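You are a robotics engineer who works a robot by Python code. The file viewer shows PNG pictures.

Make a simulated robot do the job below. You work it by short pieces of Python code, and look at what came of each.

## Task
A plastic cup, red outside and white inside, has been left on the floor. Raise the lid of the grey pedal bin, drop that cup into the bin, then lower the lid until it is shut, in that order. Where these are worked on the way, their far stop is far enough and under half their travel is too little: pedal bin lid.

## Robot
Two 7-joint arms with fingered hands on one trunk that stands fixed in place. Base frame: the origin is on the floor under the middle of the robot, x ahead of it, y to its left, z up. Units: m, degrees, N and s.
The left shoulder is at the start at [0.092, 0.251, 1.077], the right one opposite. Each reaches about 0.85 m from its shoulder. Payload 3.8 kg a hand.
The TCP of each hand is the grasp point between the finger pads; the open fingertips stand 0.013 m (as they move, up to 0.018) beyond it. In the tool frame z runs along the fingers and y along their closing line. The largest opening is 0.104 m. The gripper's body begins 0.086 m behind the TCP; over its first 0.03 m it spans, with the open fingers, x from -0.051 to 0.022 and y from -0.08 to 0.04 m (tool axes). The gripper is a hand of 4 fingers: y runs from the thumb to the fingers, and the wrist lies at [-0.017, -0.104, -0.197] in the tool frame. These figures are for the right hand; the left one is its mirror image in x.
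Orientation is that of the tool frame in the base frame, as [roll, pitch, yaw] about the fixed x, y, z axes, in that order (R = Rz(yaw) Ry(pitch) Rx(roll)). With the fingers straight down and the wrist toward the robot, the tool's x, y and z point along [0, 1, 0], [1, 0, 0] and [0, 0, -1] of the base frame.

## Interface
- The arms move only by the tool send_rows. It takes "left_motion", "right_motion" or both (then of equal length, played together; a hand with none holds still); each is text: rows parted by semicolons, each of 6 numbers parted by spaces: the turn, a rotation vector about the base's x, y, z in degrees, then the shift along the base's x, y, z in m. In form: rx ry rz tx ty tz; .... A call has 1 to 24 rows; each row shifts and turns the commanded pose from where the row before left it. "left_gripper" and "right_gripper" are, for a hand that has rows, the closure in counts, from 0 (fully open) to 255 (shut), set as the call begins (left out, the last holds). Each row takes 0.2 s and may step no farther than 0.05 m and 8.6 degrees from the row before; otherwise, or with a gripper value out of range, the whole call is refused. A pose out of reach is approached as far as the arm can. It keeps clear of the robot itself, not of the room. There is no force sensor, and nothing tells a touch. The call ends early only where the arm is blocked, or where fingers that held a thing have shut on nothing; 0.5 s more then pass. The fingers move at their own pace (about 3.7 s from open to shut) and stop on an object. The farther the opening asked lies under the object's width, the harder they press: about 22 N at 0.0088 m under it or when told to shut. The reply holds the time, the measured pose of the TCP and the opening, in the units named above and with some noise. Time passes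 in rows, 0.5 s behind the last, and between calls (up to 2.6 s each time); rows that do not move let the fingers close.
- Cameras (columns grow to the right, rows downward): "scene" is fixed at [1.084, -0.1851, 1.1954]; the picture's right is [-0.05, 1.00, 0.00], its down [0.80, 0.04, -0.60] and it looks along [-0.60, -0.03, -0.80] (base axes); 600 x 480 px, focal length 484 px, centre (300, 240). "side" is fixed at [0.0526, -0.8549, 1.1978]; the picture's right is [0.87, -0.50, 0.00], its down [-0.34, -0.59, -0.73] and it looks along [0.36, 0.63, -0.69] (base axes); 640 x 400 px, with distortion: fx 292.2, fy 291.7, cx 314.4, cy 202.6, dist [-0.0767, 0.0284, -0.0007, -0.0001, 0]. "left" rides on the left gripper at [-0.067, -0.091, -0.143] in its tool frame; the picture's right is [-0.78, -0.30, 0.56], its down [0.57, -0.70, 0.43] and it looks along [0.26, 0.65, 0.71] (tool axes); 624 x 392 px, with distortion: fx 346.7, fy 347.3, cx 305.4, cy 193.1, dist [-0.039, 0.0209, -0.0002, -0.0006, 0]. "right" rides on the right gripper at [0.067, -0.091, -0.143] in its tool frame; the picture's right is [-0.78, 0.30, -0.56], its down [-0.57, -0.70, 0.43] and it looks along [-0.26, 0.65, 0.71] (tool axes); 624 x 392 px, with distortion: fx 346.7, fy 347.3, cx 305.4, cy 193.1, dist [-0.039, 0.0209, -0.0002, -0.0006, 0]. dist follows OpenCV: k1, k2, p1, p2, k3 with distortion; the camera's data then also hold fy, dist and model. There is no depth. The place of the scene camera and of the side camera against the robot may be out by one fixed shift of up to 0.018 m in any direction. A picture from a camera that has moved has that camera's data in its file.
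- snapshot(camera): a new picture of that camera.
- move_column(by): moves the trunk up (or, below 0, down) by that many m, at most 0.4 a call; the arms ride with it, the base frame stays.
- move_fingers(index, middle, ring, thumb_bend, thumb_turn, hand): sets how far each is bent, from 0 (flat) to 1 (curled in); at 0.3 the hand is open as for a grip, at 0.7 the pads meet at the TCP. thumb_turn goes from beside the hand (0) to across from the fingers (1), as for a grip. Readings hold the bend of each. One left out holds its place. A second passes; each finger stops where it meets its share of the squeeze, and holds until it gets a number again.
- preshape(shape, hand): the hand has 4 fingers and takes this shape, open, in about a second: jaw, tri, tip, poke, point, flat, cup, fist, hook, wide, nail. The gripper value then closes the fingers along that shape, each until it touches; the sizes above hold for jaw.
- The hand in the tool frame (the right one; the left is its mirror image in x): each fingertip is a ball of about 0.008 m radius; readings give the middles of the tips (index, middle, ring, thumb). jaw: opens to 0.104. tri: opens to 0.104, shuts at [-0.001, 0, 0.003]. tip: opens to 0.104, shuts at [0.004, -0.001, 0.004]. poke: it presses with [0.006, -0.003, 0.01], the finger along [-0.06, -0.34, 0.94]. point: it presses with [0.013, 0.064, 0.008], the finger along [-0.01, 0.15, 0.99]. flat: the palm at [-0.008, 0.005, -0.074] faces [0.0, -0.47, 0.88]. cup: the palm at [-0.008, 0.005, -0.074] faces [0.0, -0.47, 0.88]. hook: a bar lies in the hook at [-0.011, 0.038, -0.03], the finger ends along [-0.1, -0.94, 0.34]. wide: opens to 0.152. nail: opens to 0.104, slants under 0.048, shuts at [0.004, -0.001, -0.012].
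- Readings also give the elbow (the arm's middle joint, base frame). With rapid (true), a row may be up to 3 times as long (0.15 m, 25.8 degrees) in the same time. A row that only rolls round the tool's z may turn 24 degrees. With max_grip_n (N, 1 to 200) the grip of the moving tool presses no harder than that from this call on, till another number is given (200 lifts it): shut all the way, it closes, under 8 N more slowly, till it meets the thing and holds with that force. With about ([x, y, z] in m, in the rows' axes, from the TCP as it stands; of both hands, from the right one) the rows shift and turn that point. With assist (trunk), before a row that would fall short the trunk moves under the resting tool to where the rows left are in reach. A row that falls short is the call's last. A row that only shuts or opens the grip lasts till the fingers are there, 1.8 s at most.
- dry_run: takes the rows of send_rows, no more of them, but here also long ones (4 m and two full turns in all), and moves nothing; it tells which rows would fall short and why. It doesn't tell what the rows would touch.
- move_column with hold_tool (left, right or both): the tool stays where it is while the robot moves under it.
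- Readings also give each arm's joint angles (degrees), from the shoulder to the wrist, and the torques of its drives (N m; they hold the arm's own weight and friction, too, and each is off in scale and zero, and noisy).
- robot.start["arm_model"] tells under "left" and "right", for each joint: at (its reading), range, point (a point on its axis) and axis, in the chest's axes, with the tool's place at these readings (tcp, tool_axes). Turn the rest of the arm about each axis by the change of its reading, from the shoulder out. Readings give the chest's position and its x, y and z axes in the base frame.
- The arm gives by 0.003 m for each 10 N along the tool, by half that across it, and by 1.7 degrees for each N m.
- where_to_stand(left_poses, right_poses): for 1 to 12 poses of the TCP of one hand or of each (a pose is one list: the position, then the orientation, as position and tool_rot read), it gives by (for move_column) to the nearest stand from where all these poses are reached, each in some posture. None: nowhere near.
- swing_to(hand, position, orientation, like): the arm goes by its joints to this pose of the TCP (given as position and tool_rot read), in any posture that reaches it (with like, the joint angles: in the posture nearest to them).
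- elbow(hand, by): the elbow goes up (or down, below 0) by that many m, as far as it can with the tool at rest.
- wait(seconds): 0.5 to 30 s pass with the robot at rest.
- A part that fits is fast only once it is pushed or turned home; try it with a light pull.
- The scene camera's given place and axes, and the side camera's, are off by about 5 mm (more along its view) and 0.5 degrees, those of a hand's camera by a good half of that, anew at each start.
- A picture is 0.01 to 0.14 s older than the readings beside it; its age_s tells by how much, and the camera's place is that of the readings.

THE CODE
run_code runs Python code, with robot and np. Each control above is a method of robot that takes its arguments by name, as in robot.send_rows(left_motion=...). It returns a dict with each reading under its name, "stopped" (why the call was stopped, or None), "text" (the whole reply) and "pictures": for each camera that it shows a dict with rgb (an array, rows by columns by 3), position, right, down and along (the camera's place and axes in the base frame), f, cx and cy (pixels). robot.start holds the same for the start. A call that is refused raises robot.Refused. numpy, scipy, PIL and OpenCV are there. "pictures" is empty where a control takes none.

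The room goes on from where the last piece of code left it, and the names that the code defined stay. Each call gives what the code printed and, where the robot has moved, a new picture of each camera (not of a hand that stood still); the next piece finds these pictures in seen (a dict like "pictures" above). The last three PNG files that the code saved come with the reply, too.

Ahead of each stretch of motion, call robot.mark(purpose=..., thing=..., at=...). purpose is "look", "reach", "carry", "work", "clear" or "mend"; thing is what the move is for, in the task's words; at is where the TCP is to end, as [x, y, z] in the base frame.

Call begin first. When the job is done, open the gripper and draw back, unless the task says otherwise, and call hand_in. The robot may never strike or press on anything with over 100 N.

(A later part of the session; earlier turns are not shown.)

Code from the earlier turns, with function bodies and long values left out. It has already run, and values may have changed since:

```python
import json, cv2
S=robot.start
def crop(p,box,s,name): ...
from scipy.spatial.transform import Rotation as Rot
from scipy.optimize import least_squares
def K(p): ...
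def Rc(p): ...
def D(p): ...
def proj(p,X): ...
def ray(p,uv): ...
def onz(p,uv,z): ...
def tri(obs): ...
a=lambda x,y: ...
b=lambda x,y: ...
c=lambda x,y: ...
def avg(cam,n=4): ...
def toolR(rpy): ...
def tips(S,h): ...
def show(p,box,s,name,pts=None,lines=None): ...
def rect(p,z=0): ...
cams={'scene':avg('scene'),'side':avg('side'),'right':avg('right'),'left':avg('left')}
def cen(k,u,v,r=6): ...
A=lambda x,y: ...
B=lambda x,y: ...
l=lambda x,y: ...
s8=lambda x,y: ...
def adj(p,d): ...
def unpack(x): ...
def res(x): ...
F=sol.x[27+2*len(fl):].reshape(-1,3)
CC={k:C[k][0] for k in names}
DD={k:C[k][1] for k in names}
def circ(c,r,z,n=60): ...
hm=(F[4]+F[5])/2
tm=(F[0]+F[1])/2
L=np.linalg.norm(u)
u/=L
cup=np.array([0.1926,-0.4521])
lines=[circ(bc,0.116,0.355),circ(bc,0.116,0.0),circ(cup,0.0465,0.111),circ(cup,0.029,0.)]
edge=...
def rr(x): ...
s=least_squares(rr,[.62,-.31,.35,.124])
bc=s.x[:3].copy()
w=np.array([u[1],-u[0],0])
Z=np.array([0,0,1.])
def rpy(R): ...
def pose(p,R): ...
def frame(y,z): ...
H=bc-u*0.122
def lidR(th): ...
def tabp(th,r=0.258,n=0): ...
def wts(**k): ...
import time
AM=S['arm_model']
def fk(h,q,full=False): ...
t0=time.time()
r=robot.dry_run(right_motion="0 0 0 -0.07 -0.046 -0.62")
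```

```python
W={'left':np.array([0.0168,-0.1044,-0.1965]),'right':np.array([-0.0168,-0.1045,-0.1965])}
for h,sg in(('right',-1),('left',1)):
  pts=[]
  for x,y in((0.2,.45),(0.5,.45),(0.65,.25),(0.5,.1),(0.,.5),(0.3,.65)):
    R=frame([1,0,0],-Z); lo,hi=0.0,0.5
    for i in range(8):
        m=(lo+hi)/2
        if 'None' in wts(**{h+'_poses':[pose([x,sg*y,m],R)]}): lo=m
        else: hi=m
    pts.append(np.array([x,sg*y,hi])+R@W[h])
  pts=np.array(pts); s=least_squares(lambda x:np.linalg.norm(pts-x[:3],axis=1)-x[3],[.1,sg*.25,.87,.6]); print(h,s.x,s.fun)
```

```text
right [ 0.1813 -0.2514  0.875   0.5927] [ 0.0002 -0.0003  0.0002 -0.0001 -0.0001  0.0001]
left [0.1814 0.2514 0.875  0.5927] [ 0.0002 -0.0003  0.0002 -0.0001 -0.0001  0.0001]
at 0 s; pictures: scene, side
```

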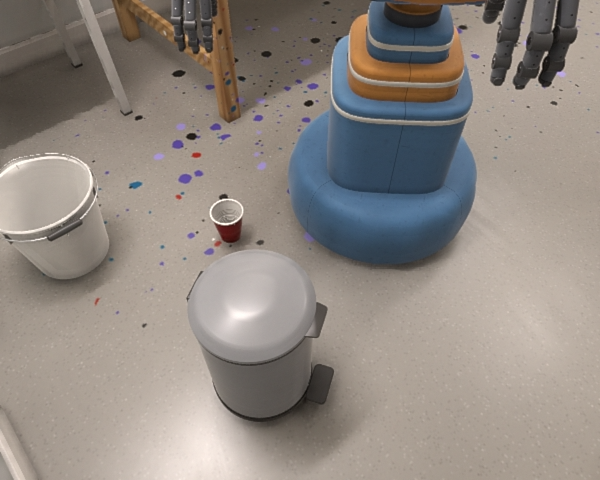

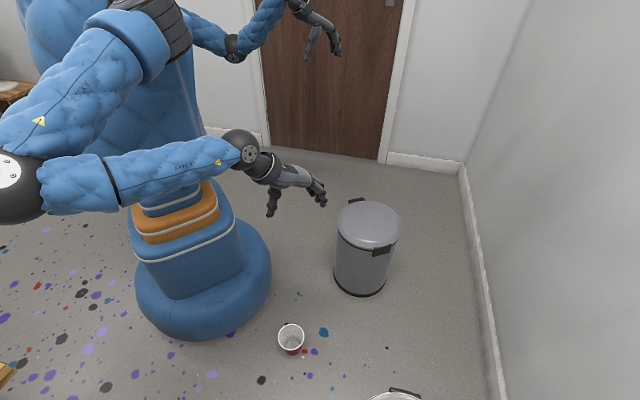

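```python
robot.mark(purpose='reach',thing='pedal bin lid',at=[0.637,-0.173,0.354])
r=robot.move_column(by=-0.23); print(r['text'])
```

```text
time: 3.4
left_position: [0.5875, -0.0033, 0.661]
left_tool_rot: [180.0, 0.1, 90.1]
left_gripper_width: 0.1039
left_shape: jaw
left_bend: [0.3, 0.3, 0.3, 0.3, 0.98]
left_fingertips: [[-0.0123, 0.0585, 0.0021], [0.0111, 0.061, 0.0041], [0.035, 0.0604, 0.0004], [-0.0004, -0.0597, 0.0006]]
left_joint angles: [97.6, 11.5, -67.6, 118.4, 38.2, -115.8, 82.4]
left_joint torques: [13.41, -0.49, 4.5, 0.69, -0.64, 0.08, 0.04]
left_elbow: [0.4995, 0.288, 0.7414]
right_position: [0.2521, -0.4074, 0.4435]
right_tool_rot: [-163.5, 0.1, 90.2]
right_gripper_width: 0.1038
right_shape: jaw
right_bend: [0.3, 0.3, 0.3, 0.3, 0.98]
right_fingertips: [[0.0123, 0.0589, 0.0035], [-0.0111, 0.06, 0.0045], [-0.0349, 0.0606, 0.0006], [0.0001, -0.0605, 0.0009]]
right_joint angles: [-59.7, 35.8, 38.5, 144.1, 39.2, -44.6, 14.6]
right_joint torques: [-4.6, 0.74, 2.93, 2.87, -0.11, 0.27, 0.09]
right_elbow: [-0.0539, -0.4516, 0.8099]
trunk travel left (down, up): [-0.001, 0.755]
chest position: [0.1808, -0.0008, 0.8496]
chest axes: [[0.8796, 0.0005, -0.4757], [0.0, 1.0, 0.0011], [0.4757, -0.001, 0.8796]]
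the right hand was carried 0.011 m aside
at 3 s; pictures: scene, right, left, side
```

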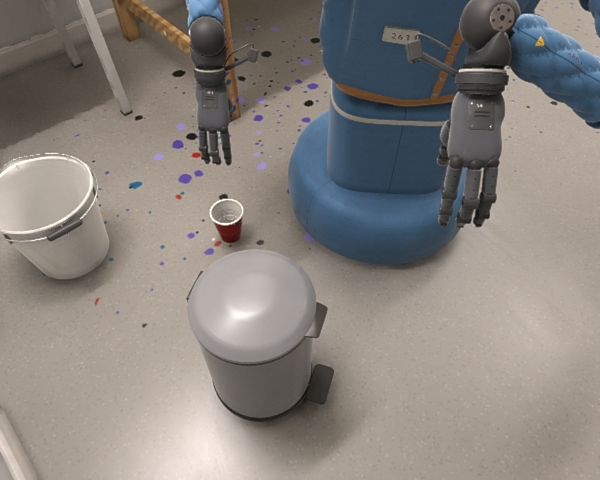

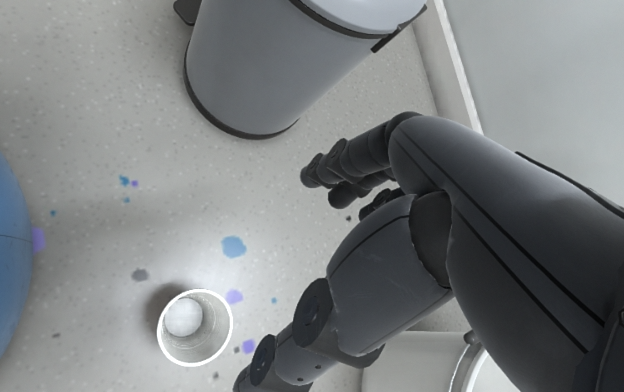

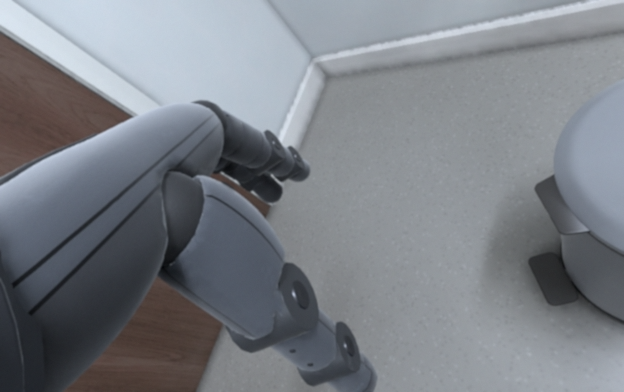

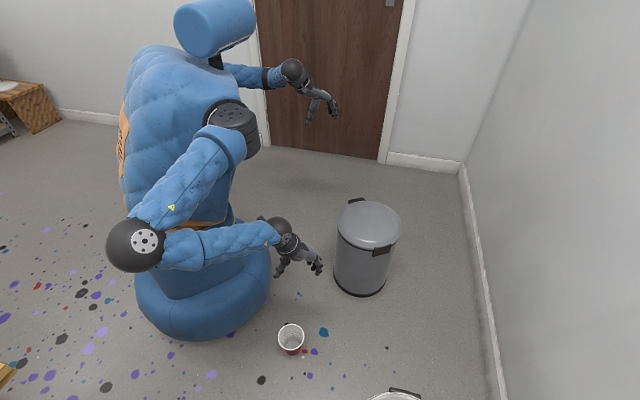

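```python
cur=r
def cal(k,p):
    if k in('scene','side'): return adj(p,DD[k])
    R0=Rc(cams[k]); R1=Rc(p); d=DD[k]; M=R1.T@R0
    return adj(p,np.r_[M@d[:3],M@d[3:]])
def pic(k,n=3): return cal(k,avg(k,n))
L1=pic('left');R1=pic('right');S1=pic('scene')
show(L1,(500,130,624,320),6,'a.png',F,[circ(bc,0.122,0.3434)])
show(R1,(130,260,270,392),6,'b.png',None,[circ(cup,0.0465,0.111),circ(cup,0.029,0.)])
show(S1,(170,90,520,240),4,'c.png',np.vstack([tips(cur,'left'),tips(cur,'right')]))
def cpose(r,h='right'): return np.array(r[h+'_position']),toolR(r[h+'_tool_rot'])
def rows(ps):
    o=[]
    for (p0,R0),(p1,R1) in zip(ps[:-1],ps[1:]):
        o.append(' '.join('%.4f'%v for v in Rot.from_matrix(R1@R0.T).as_rotvec(degrees=True))+' '+' '.join('%.5f'%v for v in p1-p0))
    return '; '.join(o)
def grasp(a,t):
    a,t=np.radians([a,t]); d=np.cos(a)*w-np.sin(a)*u
    return frame(Z,d*np.cos(t)-Z*np.sin(t))
SH=np.array([0.196,-0.25,0.842])
def tabq(th,r=0.257,n=0,lat=-0.012): return H+lidR(th)@(u*r+Z*n)+w*lat
for a_,t_ in((30,30),(25,30),(20,25),(30,25),(15,20),(40,35)):
    G=grasp(a_,t_); print(a_,t_,'wrist',tabq(0)+G@W['right'],np.linalg.norm(tabq(0)+G@W['right']-SH))
    pre=tabq(0)-G[:,2]*0.07
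    ps=[cpose(cur),(pre,G),(tabq(0),G)]+[(tabq(t),lidR(t)@grasp(a_+t/5,t_*max(0,1-t/70))) for t in range(10,111,10)]
    print(robot.dry_run(right_motion=rows(ps))['text'])
```

```text
30 30 wrist [ 0.4712 -0.0316  0.3608] 0.5958330454847006
right hand would fall short: row 1, 2 (row 1: joint 4 at its end (1 is at the shoulder); short by 0.442 m and 86.0 degrees; another posture of the arm reaches the last pose; with assist the robot looks for a place from which the rows are in reach)
right fingertips at the last pose, as now bent (base frame): [[0.552, -0.567, 0.58], [0.536, -0.558, 0.565], [0.516, -0.549, 0.554], [0.57, -0.454, 0.615]]
25 30 wrist [ 0.4593 -0.047   0.3608] 0.5849155262675463
right hand would fall short: row 1, 2 (row 1: joint 4 at its end (1 is at the shoulder); short by 0.437 m and 84.0 degrees; another posture of the arm reaches the last pose; with assist the robot looks for a place from which the rows are in reach)
right fingertips at the last pose, as now bent (base frame): [[0.551, -0.567, 0.581], [0.537, -0.559, 0.565], [0.518, -0.549, 0.552], [0.57, -0.454, 0.615]]
20 25 wrist [ 0.449  -0.0635  0.3413] 0.5911230772268445
right hand would fall short: row 1 (row 1: joint 4 at its end (1 is at the shoulder); short by 0.432 m and 86.0 degrees; another posture of the arm reaches the last pose; with assist the robot looks for a place from which the rows are in reach)
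right fingertips at the last pose, as now bent (base frame): [[0.55, -0.567, 0.581], [0.538, -0.559, 0.564], [0.52, -0.549, 0.55], [0.57, -0.454, 0.615]]
30 25 wrist [ 0.4713 -0.0318  0.3413] 0.6116337332640034
right hand would fall short: row 1, 2 (row 1: joint 4 at its end (1 is at the shoulder); short by 0.442 m and 91.0 degrees; another posture of the arm reaches the last pose; with assist the robot looks for a place from which the rows are in reach)
right fingertips at the last pose, as now bent (base frame): [[0.552, -0.567, 0.58], [0.536, -0.558, 0.565], [0.516, -0.549, 0.554], [0.57, -0.454, 0.615]]
15 20 wrist [ 0.4416 -0.0817  0.322 ] 0.599190091727808
right hand would fall short: row 1 (row 1: joint 4 at its end (1 is at the shoulder); short by 0.425 m and 89.0 degrees; another posture of the arm reaches the last pose; with assist the robot looks for a place from which the rows are in reach)
right fingertips at the last pose, as now bent (base frame): [[0.55, -0.567, 0.582], [0.539, -0.559, 0.564], [0.523, -0.549, 0.548], [0.57, -0.454, 0.615]]
40 35 wrist [ 0.4996 -0.0054  0.3801] 0.6044409296714742
right hand would fall short: row 1, 2, 3, 4, 5, 6, 7, 8, 9, 10, 11, 12, 13 (row 1: joint 4 at its end (1 is at the shoulder); short by 0.453 m and 88.0 degrees; another posture of the arm reaches the last pose; with assist the robot looks for a place from which the rows are in reach)
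right fingertips at the last pose, as now bent (base frame): [[0.552, -0.566, 0.578], [0.534, -0.558, 0.566], [0.512, -0.55, 0.559], [0.57, -0.454, 0.615]]
at 3 s; pictures: scene, side, a.png, b.png, c.png
```

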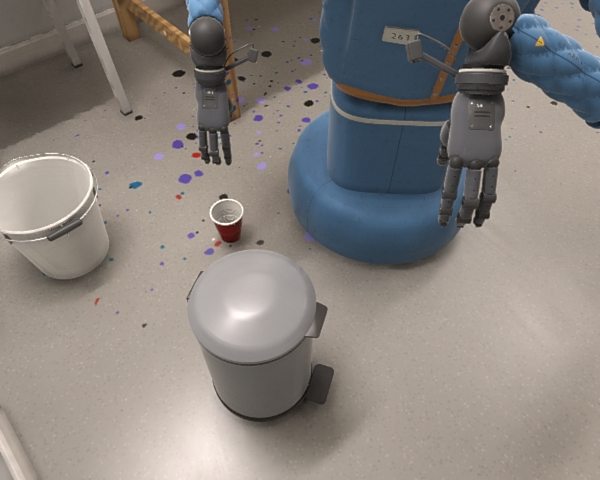

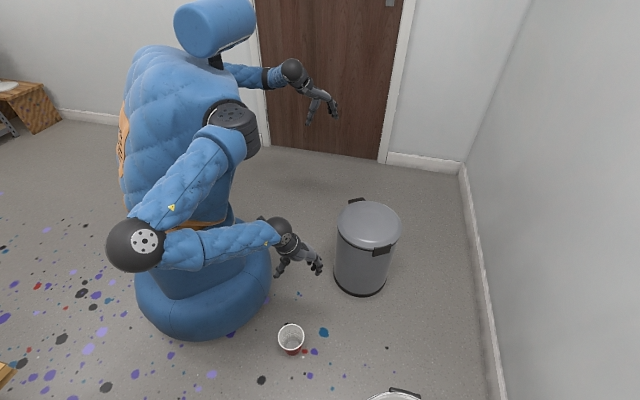

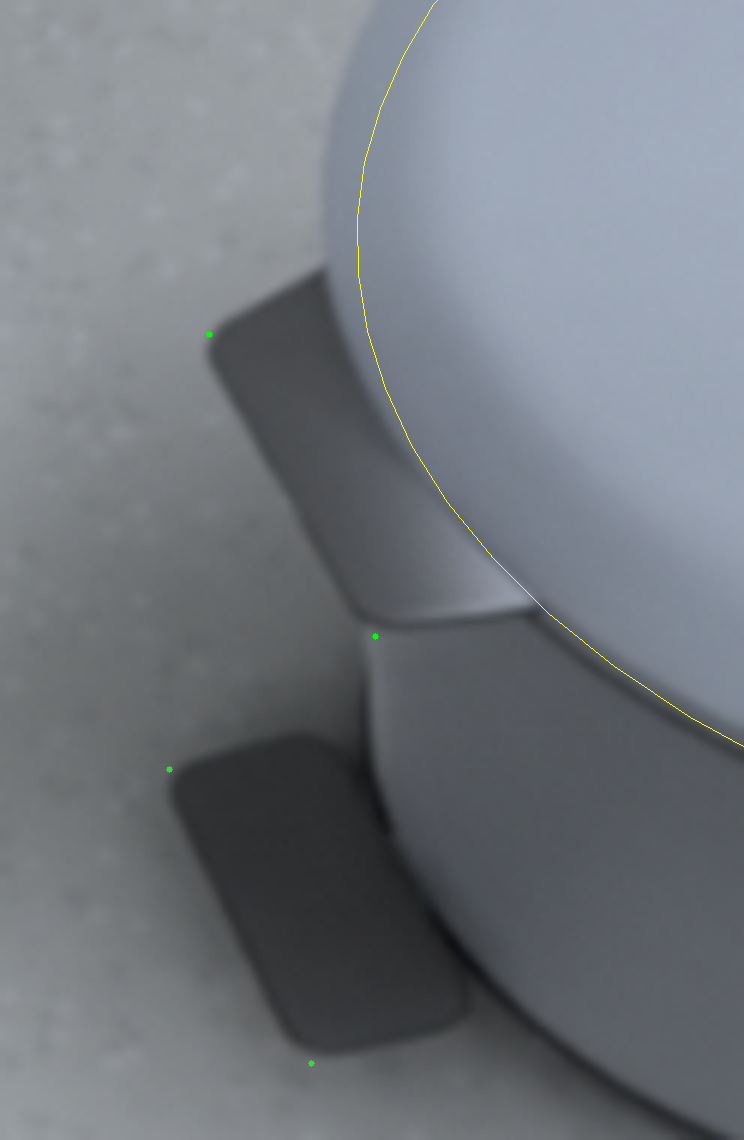

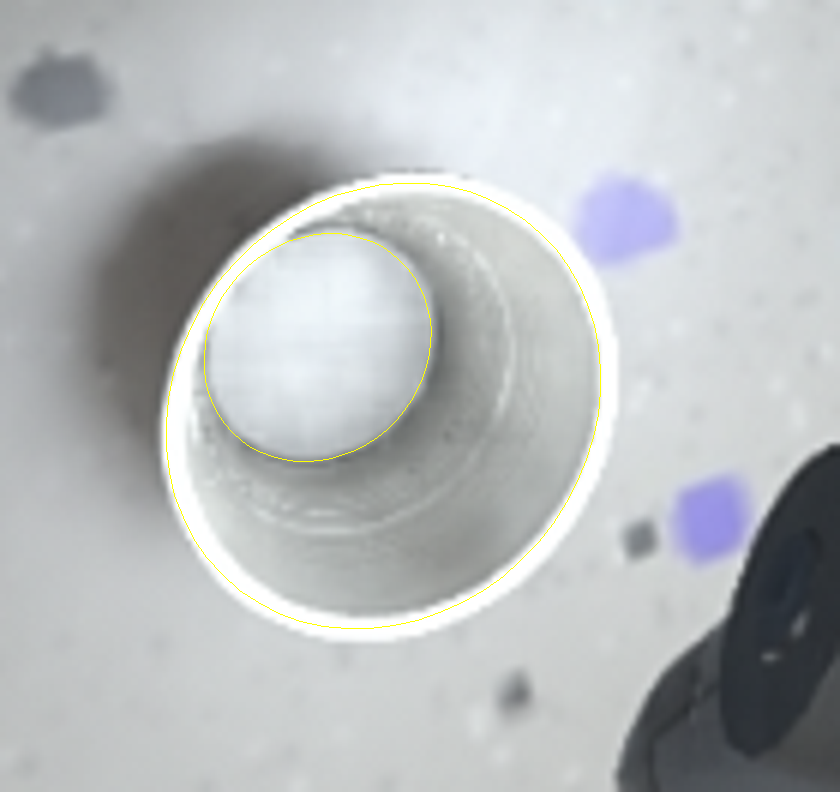

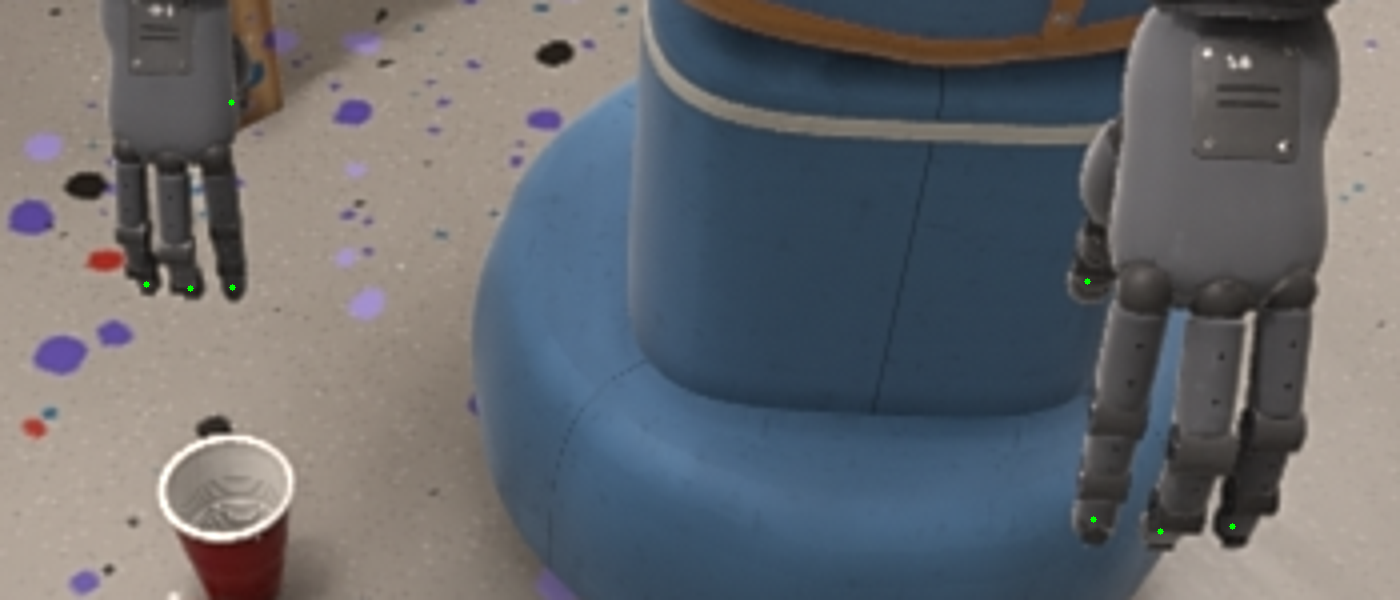

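```python
l2=lambda x,y:np.array([500+x/6-.5,130+y/6-.5])
print('near corner',tri([(CC['scene'],s8(307,140)),(CC['side'],b(438,102)),(CC['right'],c(246,130)),(L1,l2(366,632))]))
print('far corner',tri([(CC['scene'],s8(230,383)),(CC['side'],b(517,85)),(CC['right'],c(366,83)),(L1,l2(200,338))]))
for z in (0.345,0.35,0.355):
  for k,p,uv in(('root near',L1,l2(535,605)),('root far',CC['scene'],s8(120,371))):
    X=onz(p,uv,z); print(k,z,(X-bc)@u,(X-bc)@w,np.linalg.norm((X-bc)[:2]))
print([( (X-bc)@u,(X-bc)@w) for X in F[:2]])
from scipy.spatial.transform import Slerp
from math import comb
def bez(cp,s): 
    n=len(cp)-1; return sum(comb(n,i)*s**i*(1-s)**(n-i)*np.array(cp[i],float) for i in range(n+1))
def slerp(R0,R1,s): return (Rot.from_rotvec(Rot.from_matrix(R1@R0.T).as_rotvec()*s).as_matrix())@R0
def resample(f,n,ease=True):
    ss=np.linspace(0,1,300); ps=[f(s) for s in ss]
    d=[0]+[max(np.linalg.norm(b_[0]-a_[0])/0.05,np.degrees(Rot.from_matrix(b_[1]@a_[1].T).magnitude())/8.6) for a_,b_ in zip(ps[:-1],ps[1:])]
    cd=np.cumsum(d); wt=np.ones(n)
    if ease and n>5: wt[0]=wt[-1]=.45; wt[1]=wt[-2]=.8
    tt=np.r_[0,np.cumsum(wt)]/wt.sum()*cd[-1]; print('max step share',cd[-1]/wt.sum())
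    return [f(s) for s in np.interp(tt,cd,ss)]
HP=np.array([[0.012,0.059,0.003],[-0.035,0.06,0],[0,-0.06,0.001],[0,-0.06,-0.05],[-0.045,0.05,-0.05],[-0.045,0,-0.09],[0.067,-0.091,-0.143],[-0.017,-0.104,-0.197]])
def binclear(p,R):
    X=p+HP@R.T; rad=np.linalg.norm(X[:,:2]-bc[:2],axis=1)-0.123; dz=X[:,2]-0.385
    return np.min(np.where((rad>0)&(dz>0),np.hypot(rad,dz),np.maximum(rad,dz)))
G=grasp(27,30)
PIN=np.array([0.0035,0,0.0035])
g0=tabq(0,r=0.2565)-G@PIN
pre=g0-(np.cos(np.radians(35))*w-np.sin(np.radians(35))*u)*0.035+Z*0.012
p0,R0=cpose(cur)
def f(s): return bez([p0,p0+[0.17,0.0,0.0],pre+[-0.12,-0.02,0.06],pre],s),slerp(R0,G,s)
ps=resample(f,20)
for p,R in ps: print(p,p+R@W['right'],round(np.linalg.norm(p+R@W['right']-SH),3),round(binclear(p,R),3))
print(robot.dry_run(right_motion=rows(ps+[(g0,G)]))['text'])
AX=np.array([0.007,0.022,0.001]);AX/=np.linalg.norm(AX)
def arc(th,k=0.3):
    R=lidR(th)@G@Rot.from_rotvec(-AX*np.radians(k*th)).as_matrix()
    return tabq(th,r=0.2565)-R@PIN,R
for th in range(0,111,10):
    p,R=arc(th); print(th,p,p+R@W['right'],round(np.linalg.norm(p+R@W['right']-SH),3),p+R@HP[6])
print(robot.dry_run(right_motion=rows(ps[::2]+[arc(t) for t in range(0,111,10)]))['text'])
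```

```text
near corner (array([ 0.6246, -0.1607,  0.3541]), [array([0.2, 0.3]), array([ 0.2, -0.1]), array([-0. , -0.3]), array([1.4, 1. ])])
far corner (array([ 0.691 , -0.178 ,  0.3561]), [array([-0.2,  0.5]), array([-0.3, -0.1]), array([-0.4, -0.1]), array([ 0.7, -1. ])])
root near 0.345 0.11873254507127093 -0.03187250754541341 0.1229360565348255
root far 0.345 0.11815180617203949 0.03501507790939156 0.12323110395803466
root near 0.35 0.11964445681769002 -0.03348170462785291 0.12424097790981395
root far 0.35 0.11881004457296508 0.03733032764649741 0.1245366614841782
root near 0.355 0.12055636856410908 -0.035090901710292506 0.12555958499535874
root far 0.355 0.1194682829738907 0.03964557738360335 0.12587470930575728
[(np.float64(0.1446250439982728), np.float64(-0.032072395135192736)), (np.float64(0.14432963641037663), np.float64(0.03534574187285676))]
max step share 0.537830965542607
[ 0.2521 -0.4074  0.4435] [ 0.2078 -0.424   0.6616] 0.251 0.204
[ 0.2642 -0.407   0.4435] [ 0.213  -0.4204  0.6603] 0.25 0.193
[ 0.2851 -0.4043  0.4433] [ 0.2218 -0.4117  0.6571] 0.247 0.172
[ 0.3099 -0.3977  0.4427] [ 0.2319 -0.3973  0.6518] 0.243 0.148
[ 0.3333 -0.3879  0.4418] [ 0.2412 -0.3793  0.6449] 0.24 0.126
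[ 0.3555 -0.3754  0.4405] [ 0.25   -0.3583  0.6365] 0.239 0.105
[ 0.3765 -0.3605  0.4389] [ 0.2585 -0.3348  0.6266] 0.24 0.086
[ 0.3965 -0.3437  0.4367] [ 0.2669 -0.3091  0.6151] 0.245 0.072
[ 0.4156 -0.3254  0.4342] [ 0.2754 -0.2819  0.6023] 0.255 0.063
[ 0.4341 -0.3061  0.4312] [ 0.2842 -0.2536  0.588 ] 0.269 0.06
[ 0.4519 -0.2862  0.4276] [ 0.2935 -0.2248  0.5724] 0.288 0.06
[ 0.4693 -0.2662  0.4236] [ 0.3036 -0.1958  0.5555] 0.311 0.06
[ 0.4864 -0.2463  0.419 ] [ 0.3145 -0.1671  0.5373] 0.337 0.059
[ 0.5034 -0.2272  0.4138] [ 0.3266 -0.1393  0.518 ] 0.366 0.058
[ 0.5203 -0.2091  0.408 ] [ 0.3399 -0.1128  0.4975] 0.398 0.056
[ 0.5373 -0.1926  0.4016] [ 0.3546 -0.0882  0.4759] 0.431 0.053
[ 0.5546 -0.1781  0.3945] [ 0.3709 -0.0659  0.4534] 0.464 0.05
[ 0.5723 -0.166   0.3868] [ 0.3889 -0.0464  0.43  ] 0.498 0.046
[ 0.5906 -0.1568  0.3783] [ 0.4088 -0.0302  0.4058] 0.533 0.043
[ 0.6056 -0.1517  0.3711] [ 0.4261 -0.0199  0.3859] 0.56 0.037
[ 0.6143 -0.1499  0.3667] [ 0.4364 -0.0153  0.3745] 0.576 0.034
right hand would fall short: row 2, 3, 4, 5, 6, 7, 8, 9, 10 (row 2: joint 4 at its end (1 is at the shoulder); short by 0.02 m and 4.0 degrees; another posture of the arm reaches the last pose; with assist the robot looks for a place from which the rows are in reach)
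right fingertips at the last pose, as now bent (base frame): [[0.668, -0.188, 0.405], [0.654, -0.206, 0.405], [0.635, -0.222, 0.407], [0.614, -0.157, 0.303]]
0 [ 0.637  -0.1765  0.3547] [ 0.4592 -0.0419  0.3625] 0.585 [ 0.5544 -0.0142  0.3474]
10 [ 0.636  -0.1803  0.399 ] [ 0.4634 -0.0403  0.42  ] 0.542 [ 0.5602 -0.015   0.4119]
20 [ 0.633  -0.1915  0.442 ] [ 0.4655 -0.0485  0.4783] 0.495 [ 0.5634 -0.0266  0.4762]
30 [ 0.6283 -0.2098  0.4823] [ 0.4654 -0.0668  0.5358] 0.447 [ 0.5641 -0.0487  0.5385]
40 [ 0.6218 -0.2346  0.5188] [ 0.4632 -0.0949  0.5905] 0.398 [ 0.5623 -0.081   0.5969]
50 [ 0.6139 -0.2652  0.5503] [ 0.4588 -0.1325  0.6406] 0.351 [ 0.5583 -0.1228  0.6495]
60 [ 0.6048 -0.3006  0.5758] [ 0.4526 -0.1786  0.6843] 0.31 [ 0.5523 -0.1729  0.6948]
70 [ 0.5946 -0.3399  0.5947] [ 0.4448 -0.2323  0.7203] 0.278 [ 0.5445 -0.2301  0.7312]
80 [ 0.5839 -0.3817  0.6062] [ 0.4357 -0.2921  0.7469] 0.261 [ 0.5354 -0.2928  0.7577]
90 [ 0.5728 -0.4249  0.61  ] [ 0.4257 -0.3564  0.7633] 0.265 [ 0.5255 -0.3593  0.7733]
100 [ 0.5617 -0.4681  0.606 ] [ 0.4153 -0.4235  0.7685] 0.289 [ 0.5151 -0.4276  0.7775]
110 [ 0.5509 -0.51    0.5943] [ 0.4049 -0.4914  0.7621] 0.329 [ 0.5048 -0.4959  0.7701]
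right hand would fall short: row 1, 2, 3, 4, 5, 6, 7 (row 1: joint 4 at its end (1 is at the shoulder); short by 0.022 m and 4.0 degrees; another posture of the arm reaches the last pose; with assist the robot looks for a place from which the rows are in reach)
right fingertips at the last pose, as now bent (base frame): [[0.569, -0.564, 0.576], [0.551, -0.56, 0.561], [0.53, -0.558, 0.549], [0.543, -0.455, 0.619]]
at 3 s; pictures: scene, side
```

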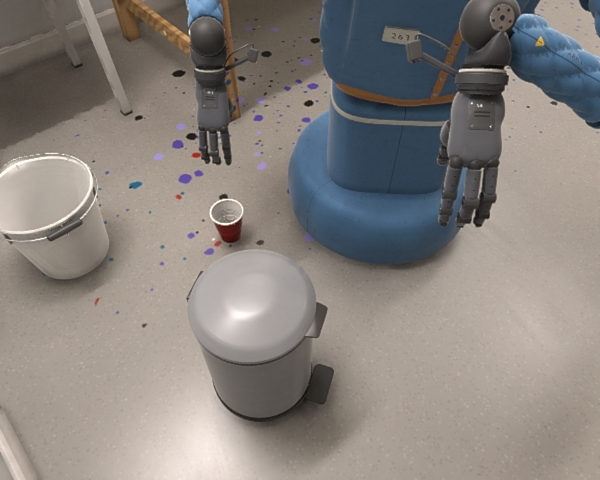

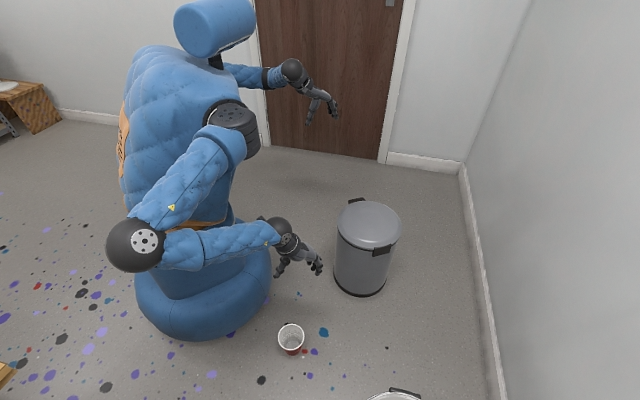

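```python
H[2]=0.352
g0=arc(0)[0]
pre=g0-(np.cos(np.radians(35))*w-np.sin(np.radians(35))*u)*0.035+Z*0.008
def f(s): return bez([p0,p0+[0.2,0.0,-0.03],pre+[-0.13,-0.01,0.06],pre],s),slerp(R0,G,s**1.6)
ps=resample(f,17)
for p,R in ps: print(p,p+R@W['right'],round(np.linalg.norm(p+R@W['right']-SH),3),round(binclear(p,R),3))
print(robot.dry_run(right_motion=rows(ps+[arc(t) for t in (0,20,40,60,80,95,110)]))['text'])
```

```text
max step share 0.7589893677221917
[ 0.2521 -0.4074  0.4435] [ 0.2078 -0.424   0.6616] 0.251 0.204
[ 0.269  -0.4068  0.441 ] [ 0.2237 -0.4229  0.6589] 0.253 0.188
[ 0.2987 -0.4025  0.4367] [ 0.249  -0.4166  0.6539] 0.257 0.158
[ 0.3345 -0.3911  0.4318] [ 0.2756 -0.4008  0.6469] 0.259 0.12
[ 0.3677 -0.3734  0.4274] [ 0.2962 -0.3765  0.6389] 0.259 0.084
[ 0.3977 -0.3505  0.4235] [ 0.3111 -0.3452  0.6291] 0.26 0.053
[ 0.4246 -0.324   0.4196] [ 0.3215 -0.3086  0.617 ] 0.264 0.033
[ 0.449  -0.2955  0.4157] [ 0.3287 -0.2682  0.6017] 0.275 0.032
[ 0.4704 -0.2682  0.4117] [ 0.3342 -0.2283  0.584 ] 0.293 0.034
[ 0.4894 -0.2433  0.4075] [ 0.3394 -0.1907  0.5642] 0.318 0.036
[ 0.5071 -0.221   0.4029] [ 0.3454 -0.1557  0.5423] 0.348 0.037
[ 0.524  -0.2016  0.3979] [ 0.3531 -0.1238  0.5184] 0.381 0.038
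[ 0.5406 -0.1851  0.3923] [ 0.3629 -0.0951  0.4928] 0.417 0.038
[ 0.5573 -0.1717  0.3861] [ 0.3752 -0.0699  0.4656] 0.454 0.037
[ 0.5742 -0.1614  0.3794] [ 0.3905 -0.0486  0.4371] 0.492 0.037
[ 0.5916 -0.1542  0.372 ] [ 0.4089 -0.0312  0.4075] 0.531 0.036
[ 0.606  -0.1509  0.3655] [ 0.4259 -0.0202  0.3833] 0.562 0.032
[ 0.6143 -0.1499  0.3617] [ 0.4364 -0.0153  0.3695] 0.58 0.029
every row is in reach
right fingertips at the last pose, as now bent (base frame): [[0.569, -0.563, 0.575], [0.552, -0.56, 0.56], [0.53, -0.558, 0.548], [0.543, -0.455, 0.618]]
at 3 s; pictures: scene, side
```

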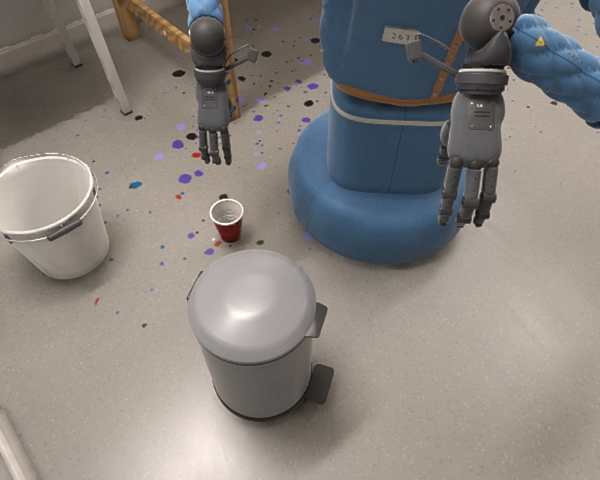

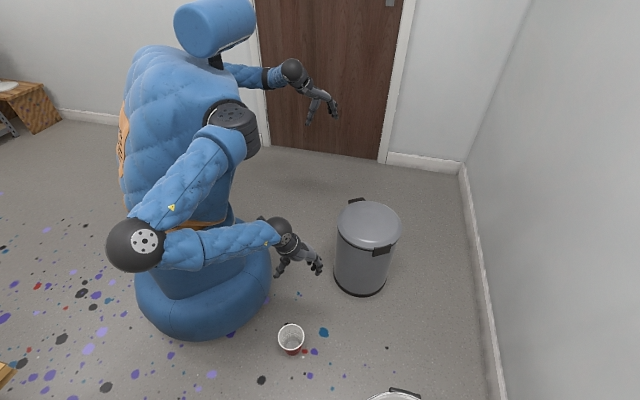

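```python
def f(s): return bez([p0,p0+[0.2,0.0,-0.028],pre+[-0.135,-0.005,0.07],pre],s),slerp(R0,G,s**1.65)
ps=resample(f,18)
d=robot.dry_run(right_motion=rows(ps))['text'];print(d)
if 'every row is in reach' in d:
    cur=robot.send_rows(right_motion=rows(ps),max_grip_n=8); print(cur['text']); cmd=ps[-1]; print(pose(*cmd))
    tabo=lambda th:[H+lidR(th)@(bc+u*a_+w*b_+Z*(z-bc[2])-H) for a_,b_,z in((0.1185,-0.032,0.345),(0.1445,-0.032,0.355),(0.1445,0.035,0.355),(0.1185,0.035,0.345))]
    R1=pic('right');S1=pic('scene');L1=pic('left')
    show(R1,(0,0,624,392),2,'a.png',tips(cur,'right'),[tabo(0)])
    show(S1,(250,220,430,400),5,'b.png',tips(cur,'right'),[tabo(0)])
```

```text
max step share 0.7185519702503583
every row is in reach
right fingertips at the last pose, as now bent (base frame): [[0.645, -0.161, 0.412], [0.631, -0.18, 0.412], [0.613, -0.195, 0.414], [0.592, -0.13, 0.31]]
time: 7.9
left_position: [0.5865, -0.0017, 0.6606]
left_tool_rot: [-179.9, 0.1, 90.1]
left_gripper_width: 0.1039
left_shape: jaw
left_bend: [0.3, 0.3, 0.3, 0.3, 0.98]
left_fingertips: [[-0.0123, 0.0585, 0.0021], [0.0111, 0.061, 0.0041], [0.035, 0.0604, 0.0004], [-0.0004, -0.0597, 0.0006]]
left_joint angles: [97.6, 11.4, -67.6, 118.5, 38.2, -115.9, 82.5]
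left_joint torques: [14.07, -1.02, 4.85, 1.19, -0.66, -0.01, -0.02]
left_elbow: [0.4995, 0.288, 0.7414]
right_position: [0.6146, -0.1502, 0.3632]
right_tool_rot: [119.9, -0.3, 48.8]
right_gripper_width: 0.1039
right_shape: jaw
right_bend: [0.3, 0.3, 0.3, 0.3, 0.98]
right_fingertips: [[0.0123, 0.0589, 0.0035], [-0.0111, 0.06, 0.0045], [-0.0349, 0.0606, 0.0006], [0.0001, -0.0605, 0.0009]]
right_joint angles: [36.8, -4.0, -50.3, 55.8, -92.3, -92.8, 115.9]
right_joint torques: [5.59, -4.97, 0.12, 4.01, -0.85, -0.27, 0.07]
right_elbow: [0.2643, -0.2053, 0.5286]
right joints allow a turn about the tool's z of: [40.0, -310.0]
trunk travel left (down, up): [-0.001, 0.755]
chest position: [0.1823, -0.0007, 0.85]
chest axes: [[0.879, 0.0, -0.4768], [0.0, 1.0, 0.0], [0.4768, 0.0001, 0.879]]
[0.6142814896116784, -0.14989556297561207, 0.36174999999999996, 120.00000000000001, 1.2722218725854067e-14, 48.55486115188555]
at 8 s; pictures: scene, right, side, a.png, b.png
```

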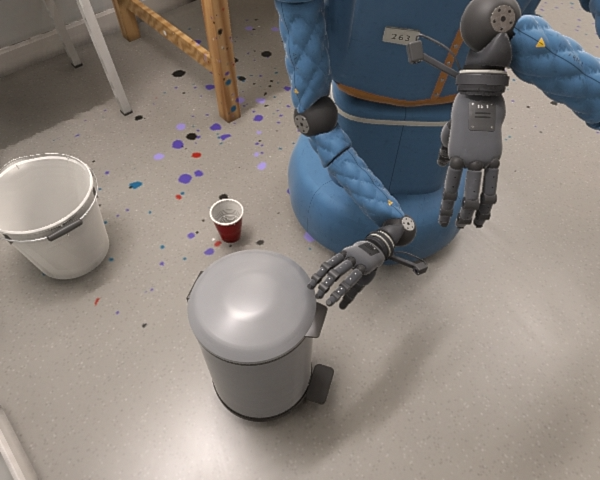

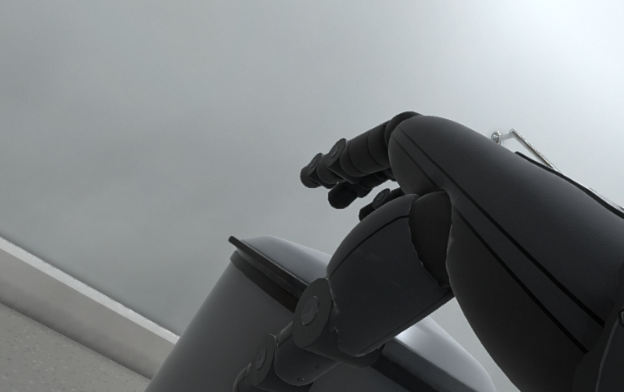

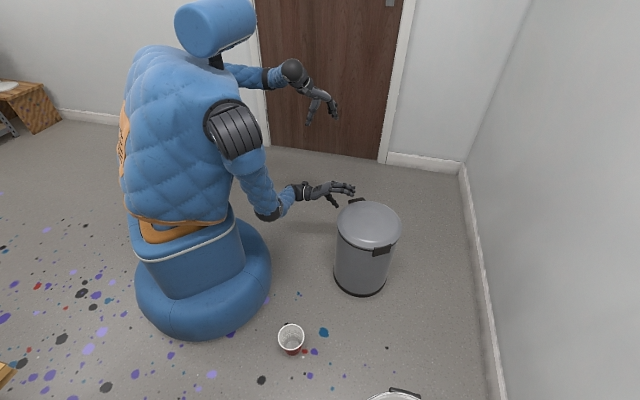

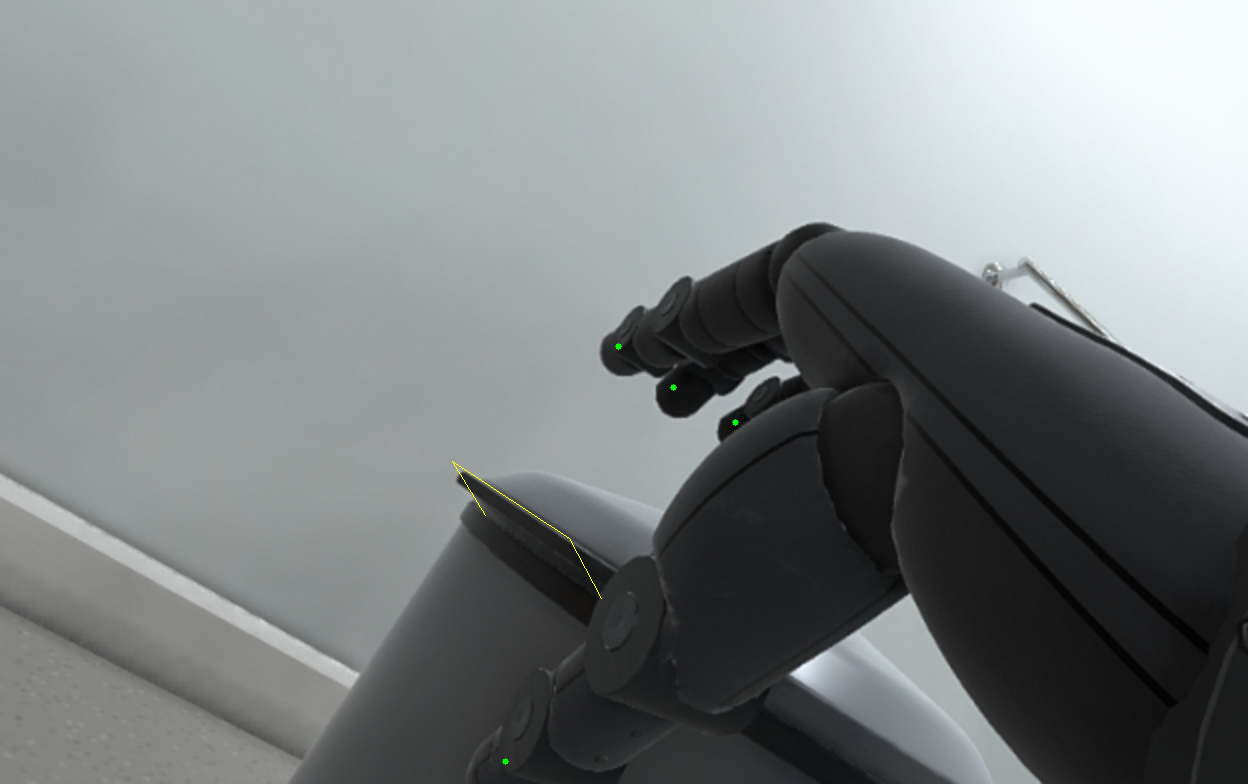

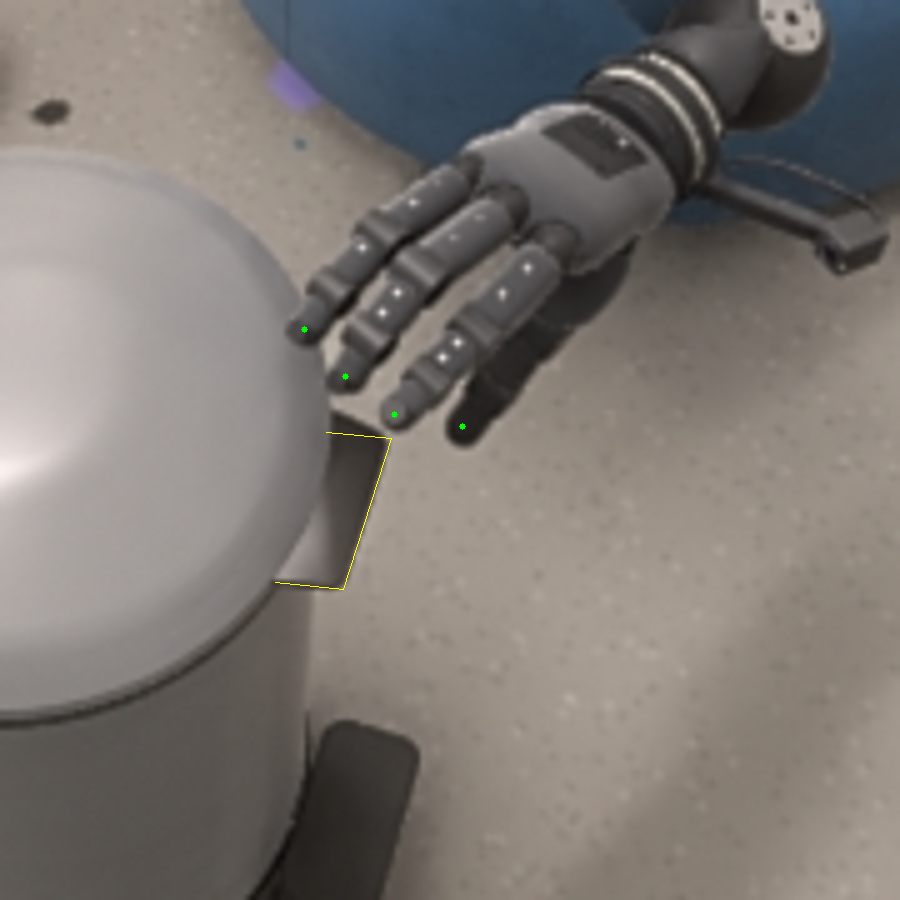

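```python
def bright(p,g=0.5):
    q=dict(p); q['rgb']=(255*(p['rgb']/255.)**g).astype(np.uint8); return q
R1=pic('right',6)
zt=0.352
tp=[onz(CC['scene'],s8(212,94),zt),onz(CC['scene'],s8(307,140),zt),onz(CC['scene'],s8(230,383),zt),onz(CC['scene'],s8(120,371),zt)]
for X in tp: print((X-bc)@u,(X-bc)@w,np.linalg.norm((X-bc)[:2]))
show(bright(R1),(200,210,360,340),7,'a.png')
show(bright(R1),(200,210,500,392),4,'b.png',[tabq(0,r=0.2565)],[tp,circ(bc,0.123,0.3434,200)])
print(R1['position'],onz(R1,(228,239),0.35))
print(tri([(CC['scene'],s8(226,376)),(R1,(229,238.5))]))
```

```text
0.11856349384383871 -0.03908509276496056 0.12483968338995237
0.1441584840125021 -0.033894065617691045 0.1480894195980225
0.1443753413299052 0.03334965600232635 0.14817705200063921
0.11907333993333535 0.03825642754133985 0.12506803960686924
[0.5291 0.0116 0.356 ] [ 0.713  -0.2142  0.35  ]
(array([ 0.6851, -0.1792,  0.3513]), [array([-0.3, -0.4]), array([-1.3, -0.3])])
at 8 s; pictures: a.png, b.png
```

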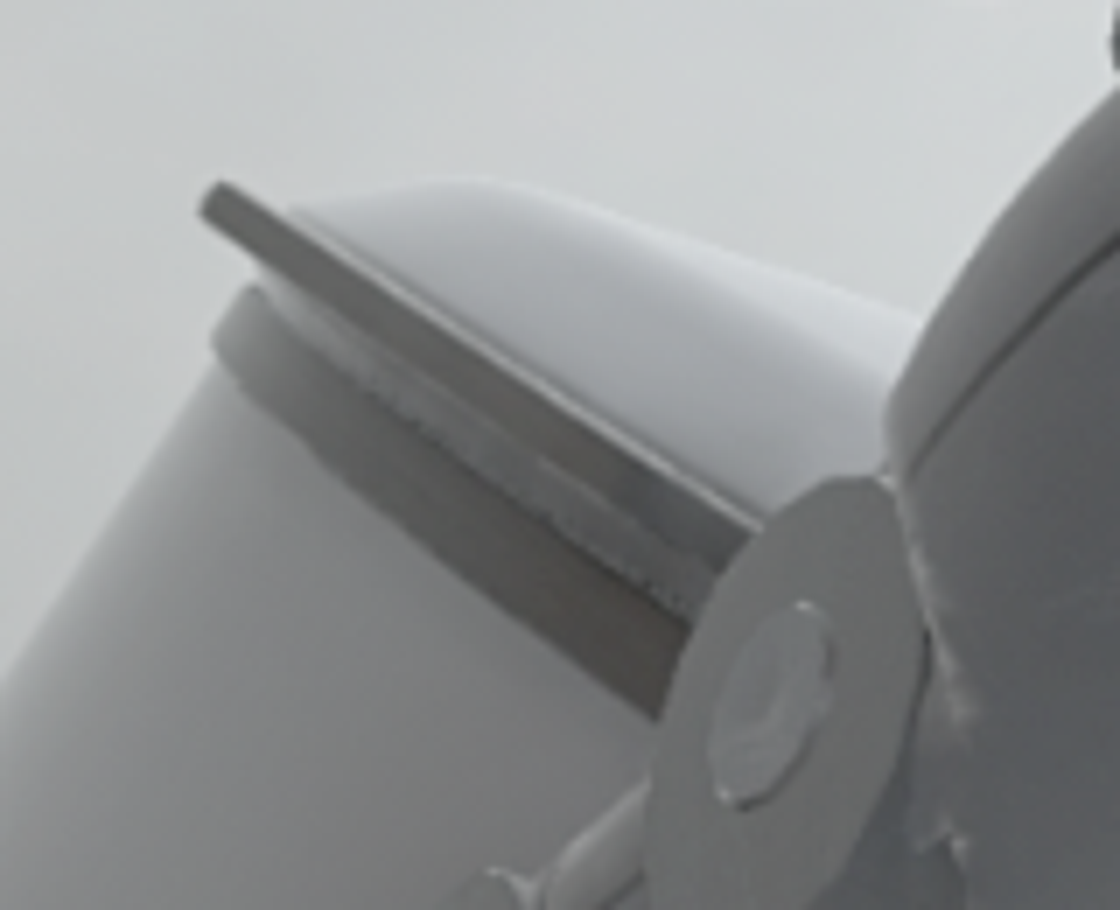

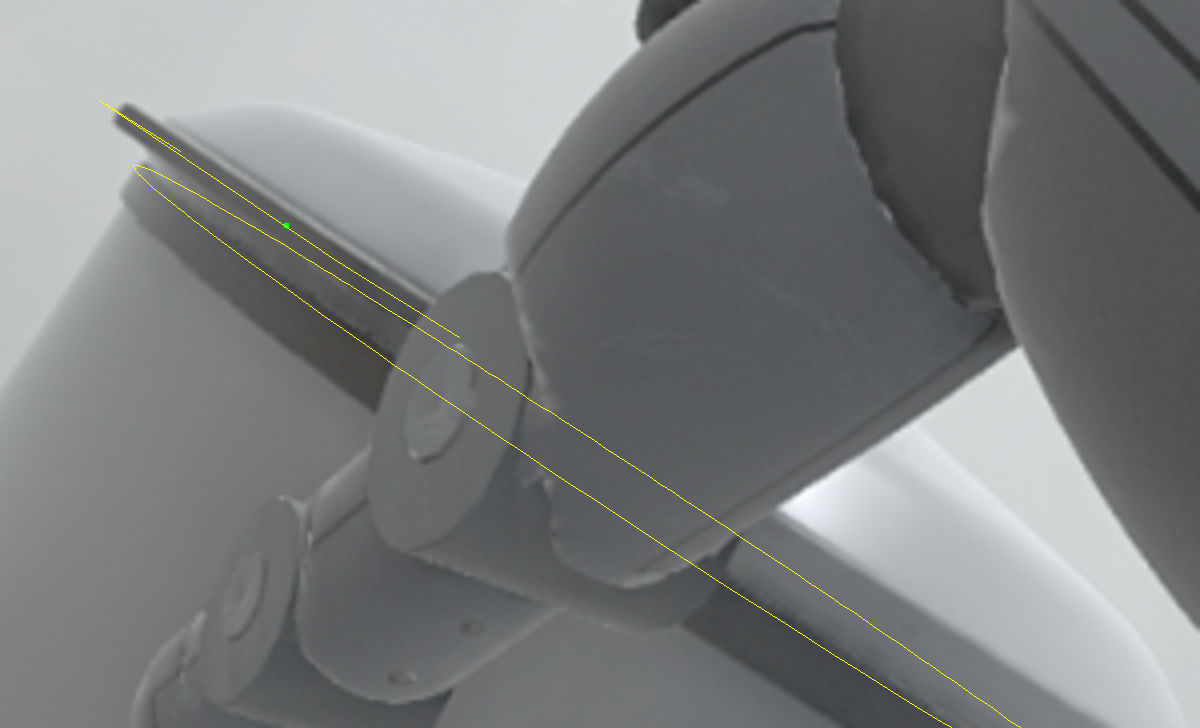

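```python
RP=0.257; LAT=-0.015
def arc(th,k=0.3):
    R=lidR(th)@G@Rot.from_rotvec(-AX*np.radians(k*th)).as_matrix()
    return tabq(th,r=RP,lat=LAT)-R@PIN,R
g=arc(0); g=(g[0]-Z*0.001,g[1])
ps=[(cmd[0]+(g[0]-cmd[0])*s,G) for s in (0,.4,.8,1)]
cur=robot.send_rows(right_motion=rows(ps)); cmd=ps[-1]
print(cur['right_position'],cmd[0],cur['stopped'])
cur=robot.move_fingers(index=0.7,thumb_bend=0.7,hand='right')
def rep(r):
    print('\n'.join(x for x in r['text'].split('\n') if not x.startswith('left_'))); print(tips(r,'right'))
rep(cur)
for X in tips(cur,'right'): print((X-bc)@u,(X-bc)@w,X[2])
R1=pic('right');S1=pic('scene');L1=pic('left')
show(bright(R1),(150,150,450,392),4,'a.png',tips(cur,'right'))
show(S1,(250,220,430,400),5,'b.png',tips(cur,'right'),[tp])
show(L1,(480,130,624,320),6,'c.png',tips(cur,'right'),[tp])
```

```text
[0.6322, -0.1756, 0.3539] [ 0.6343 -0.1753  0.3527] None
time: 10.2
right_position: [0.632, -0.1754, 0.3537]
right_tool_rot: [119.9, -0.3, 48.8]
right_gripper_width: 0.06
right_shape: fingers
right_bend: [0.4, 0.3, 0.3, 0.36, 0.98]
right_fingertips: [[0.0105, 0.0443, 0.0061], [-0.0111, 0.06, 0.0045], [-0.0349, 0.0606, 0.0006], [0.0042, -0.0309, 0.007]]
right_joint angles: [41.5, 0.0, -56.4, 53.7, -83.5, -94.2, 118.5]
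right_joint torques: [6.77, -4.27, 0.65, 3.69, -0.85, -0.36, 0.1]
right_elbow: [0.2863, -0.2246, 0.5322]
trunk travel left (down, up): [-0.001, 0.755]
chest position: [0.1826, -0.0007, 0.8496]
chest axes: [[0.8787, 0.0, -0.4773], [0.0, 1.0, 0.0], [0.4773, 0.0, 0.8787]]
[[ 0.6594 -0.1857  0.3891]
 [ 0.65   -0.2062  0.4034]
 [ 0.632  -0.2221  0.4058]
 [ 0.6278 -0.166   0.3234]]
0.12944316920678564 0.007644682062101872 0.38911724364174094
0.10718977880692389 0.0036369362502167535 0.4034118086655064
0.08731390785619064 -0.00983474034058506 0.40575139918152453
0.14064873602372382 -0.027813005094648253 0.32344588235080096
at 10 s; pictures: scene, right, side, a.png, b.png, c.png
```

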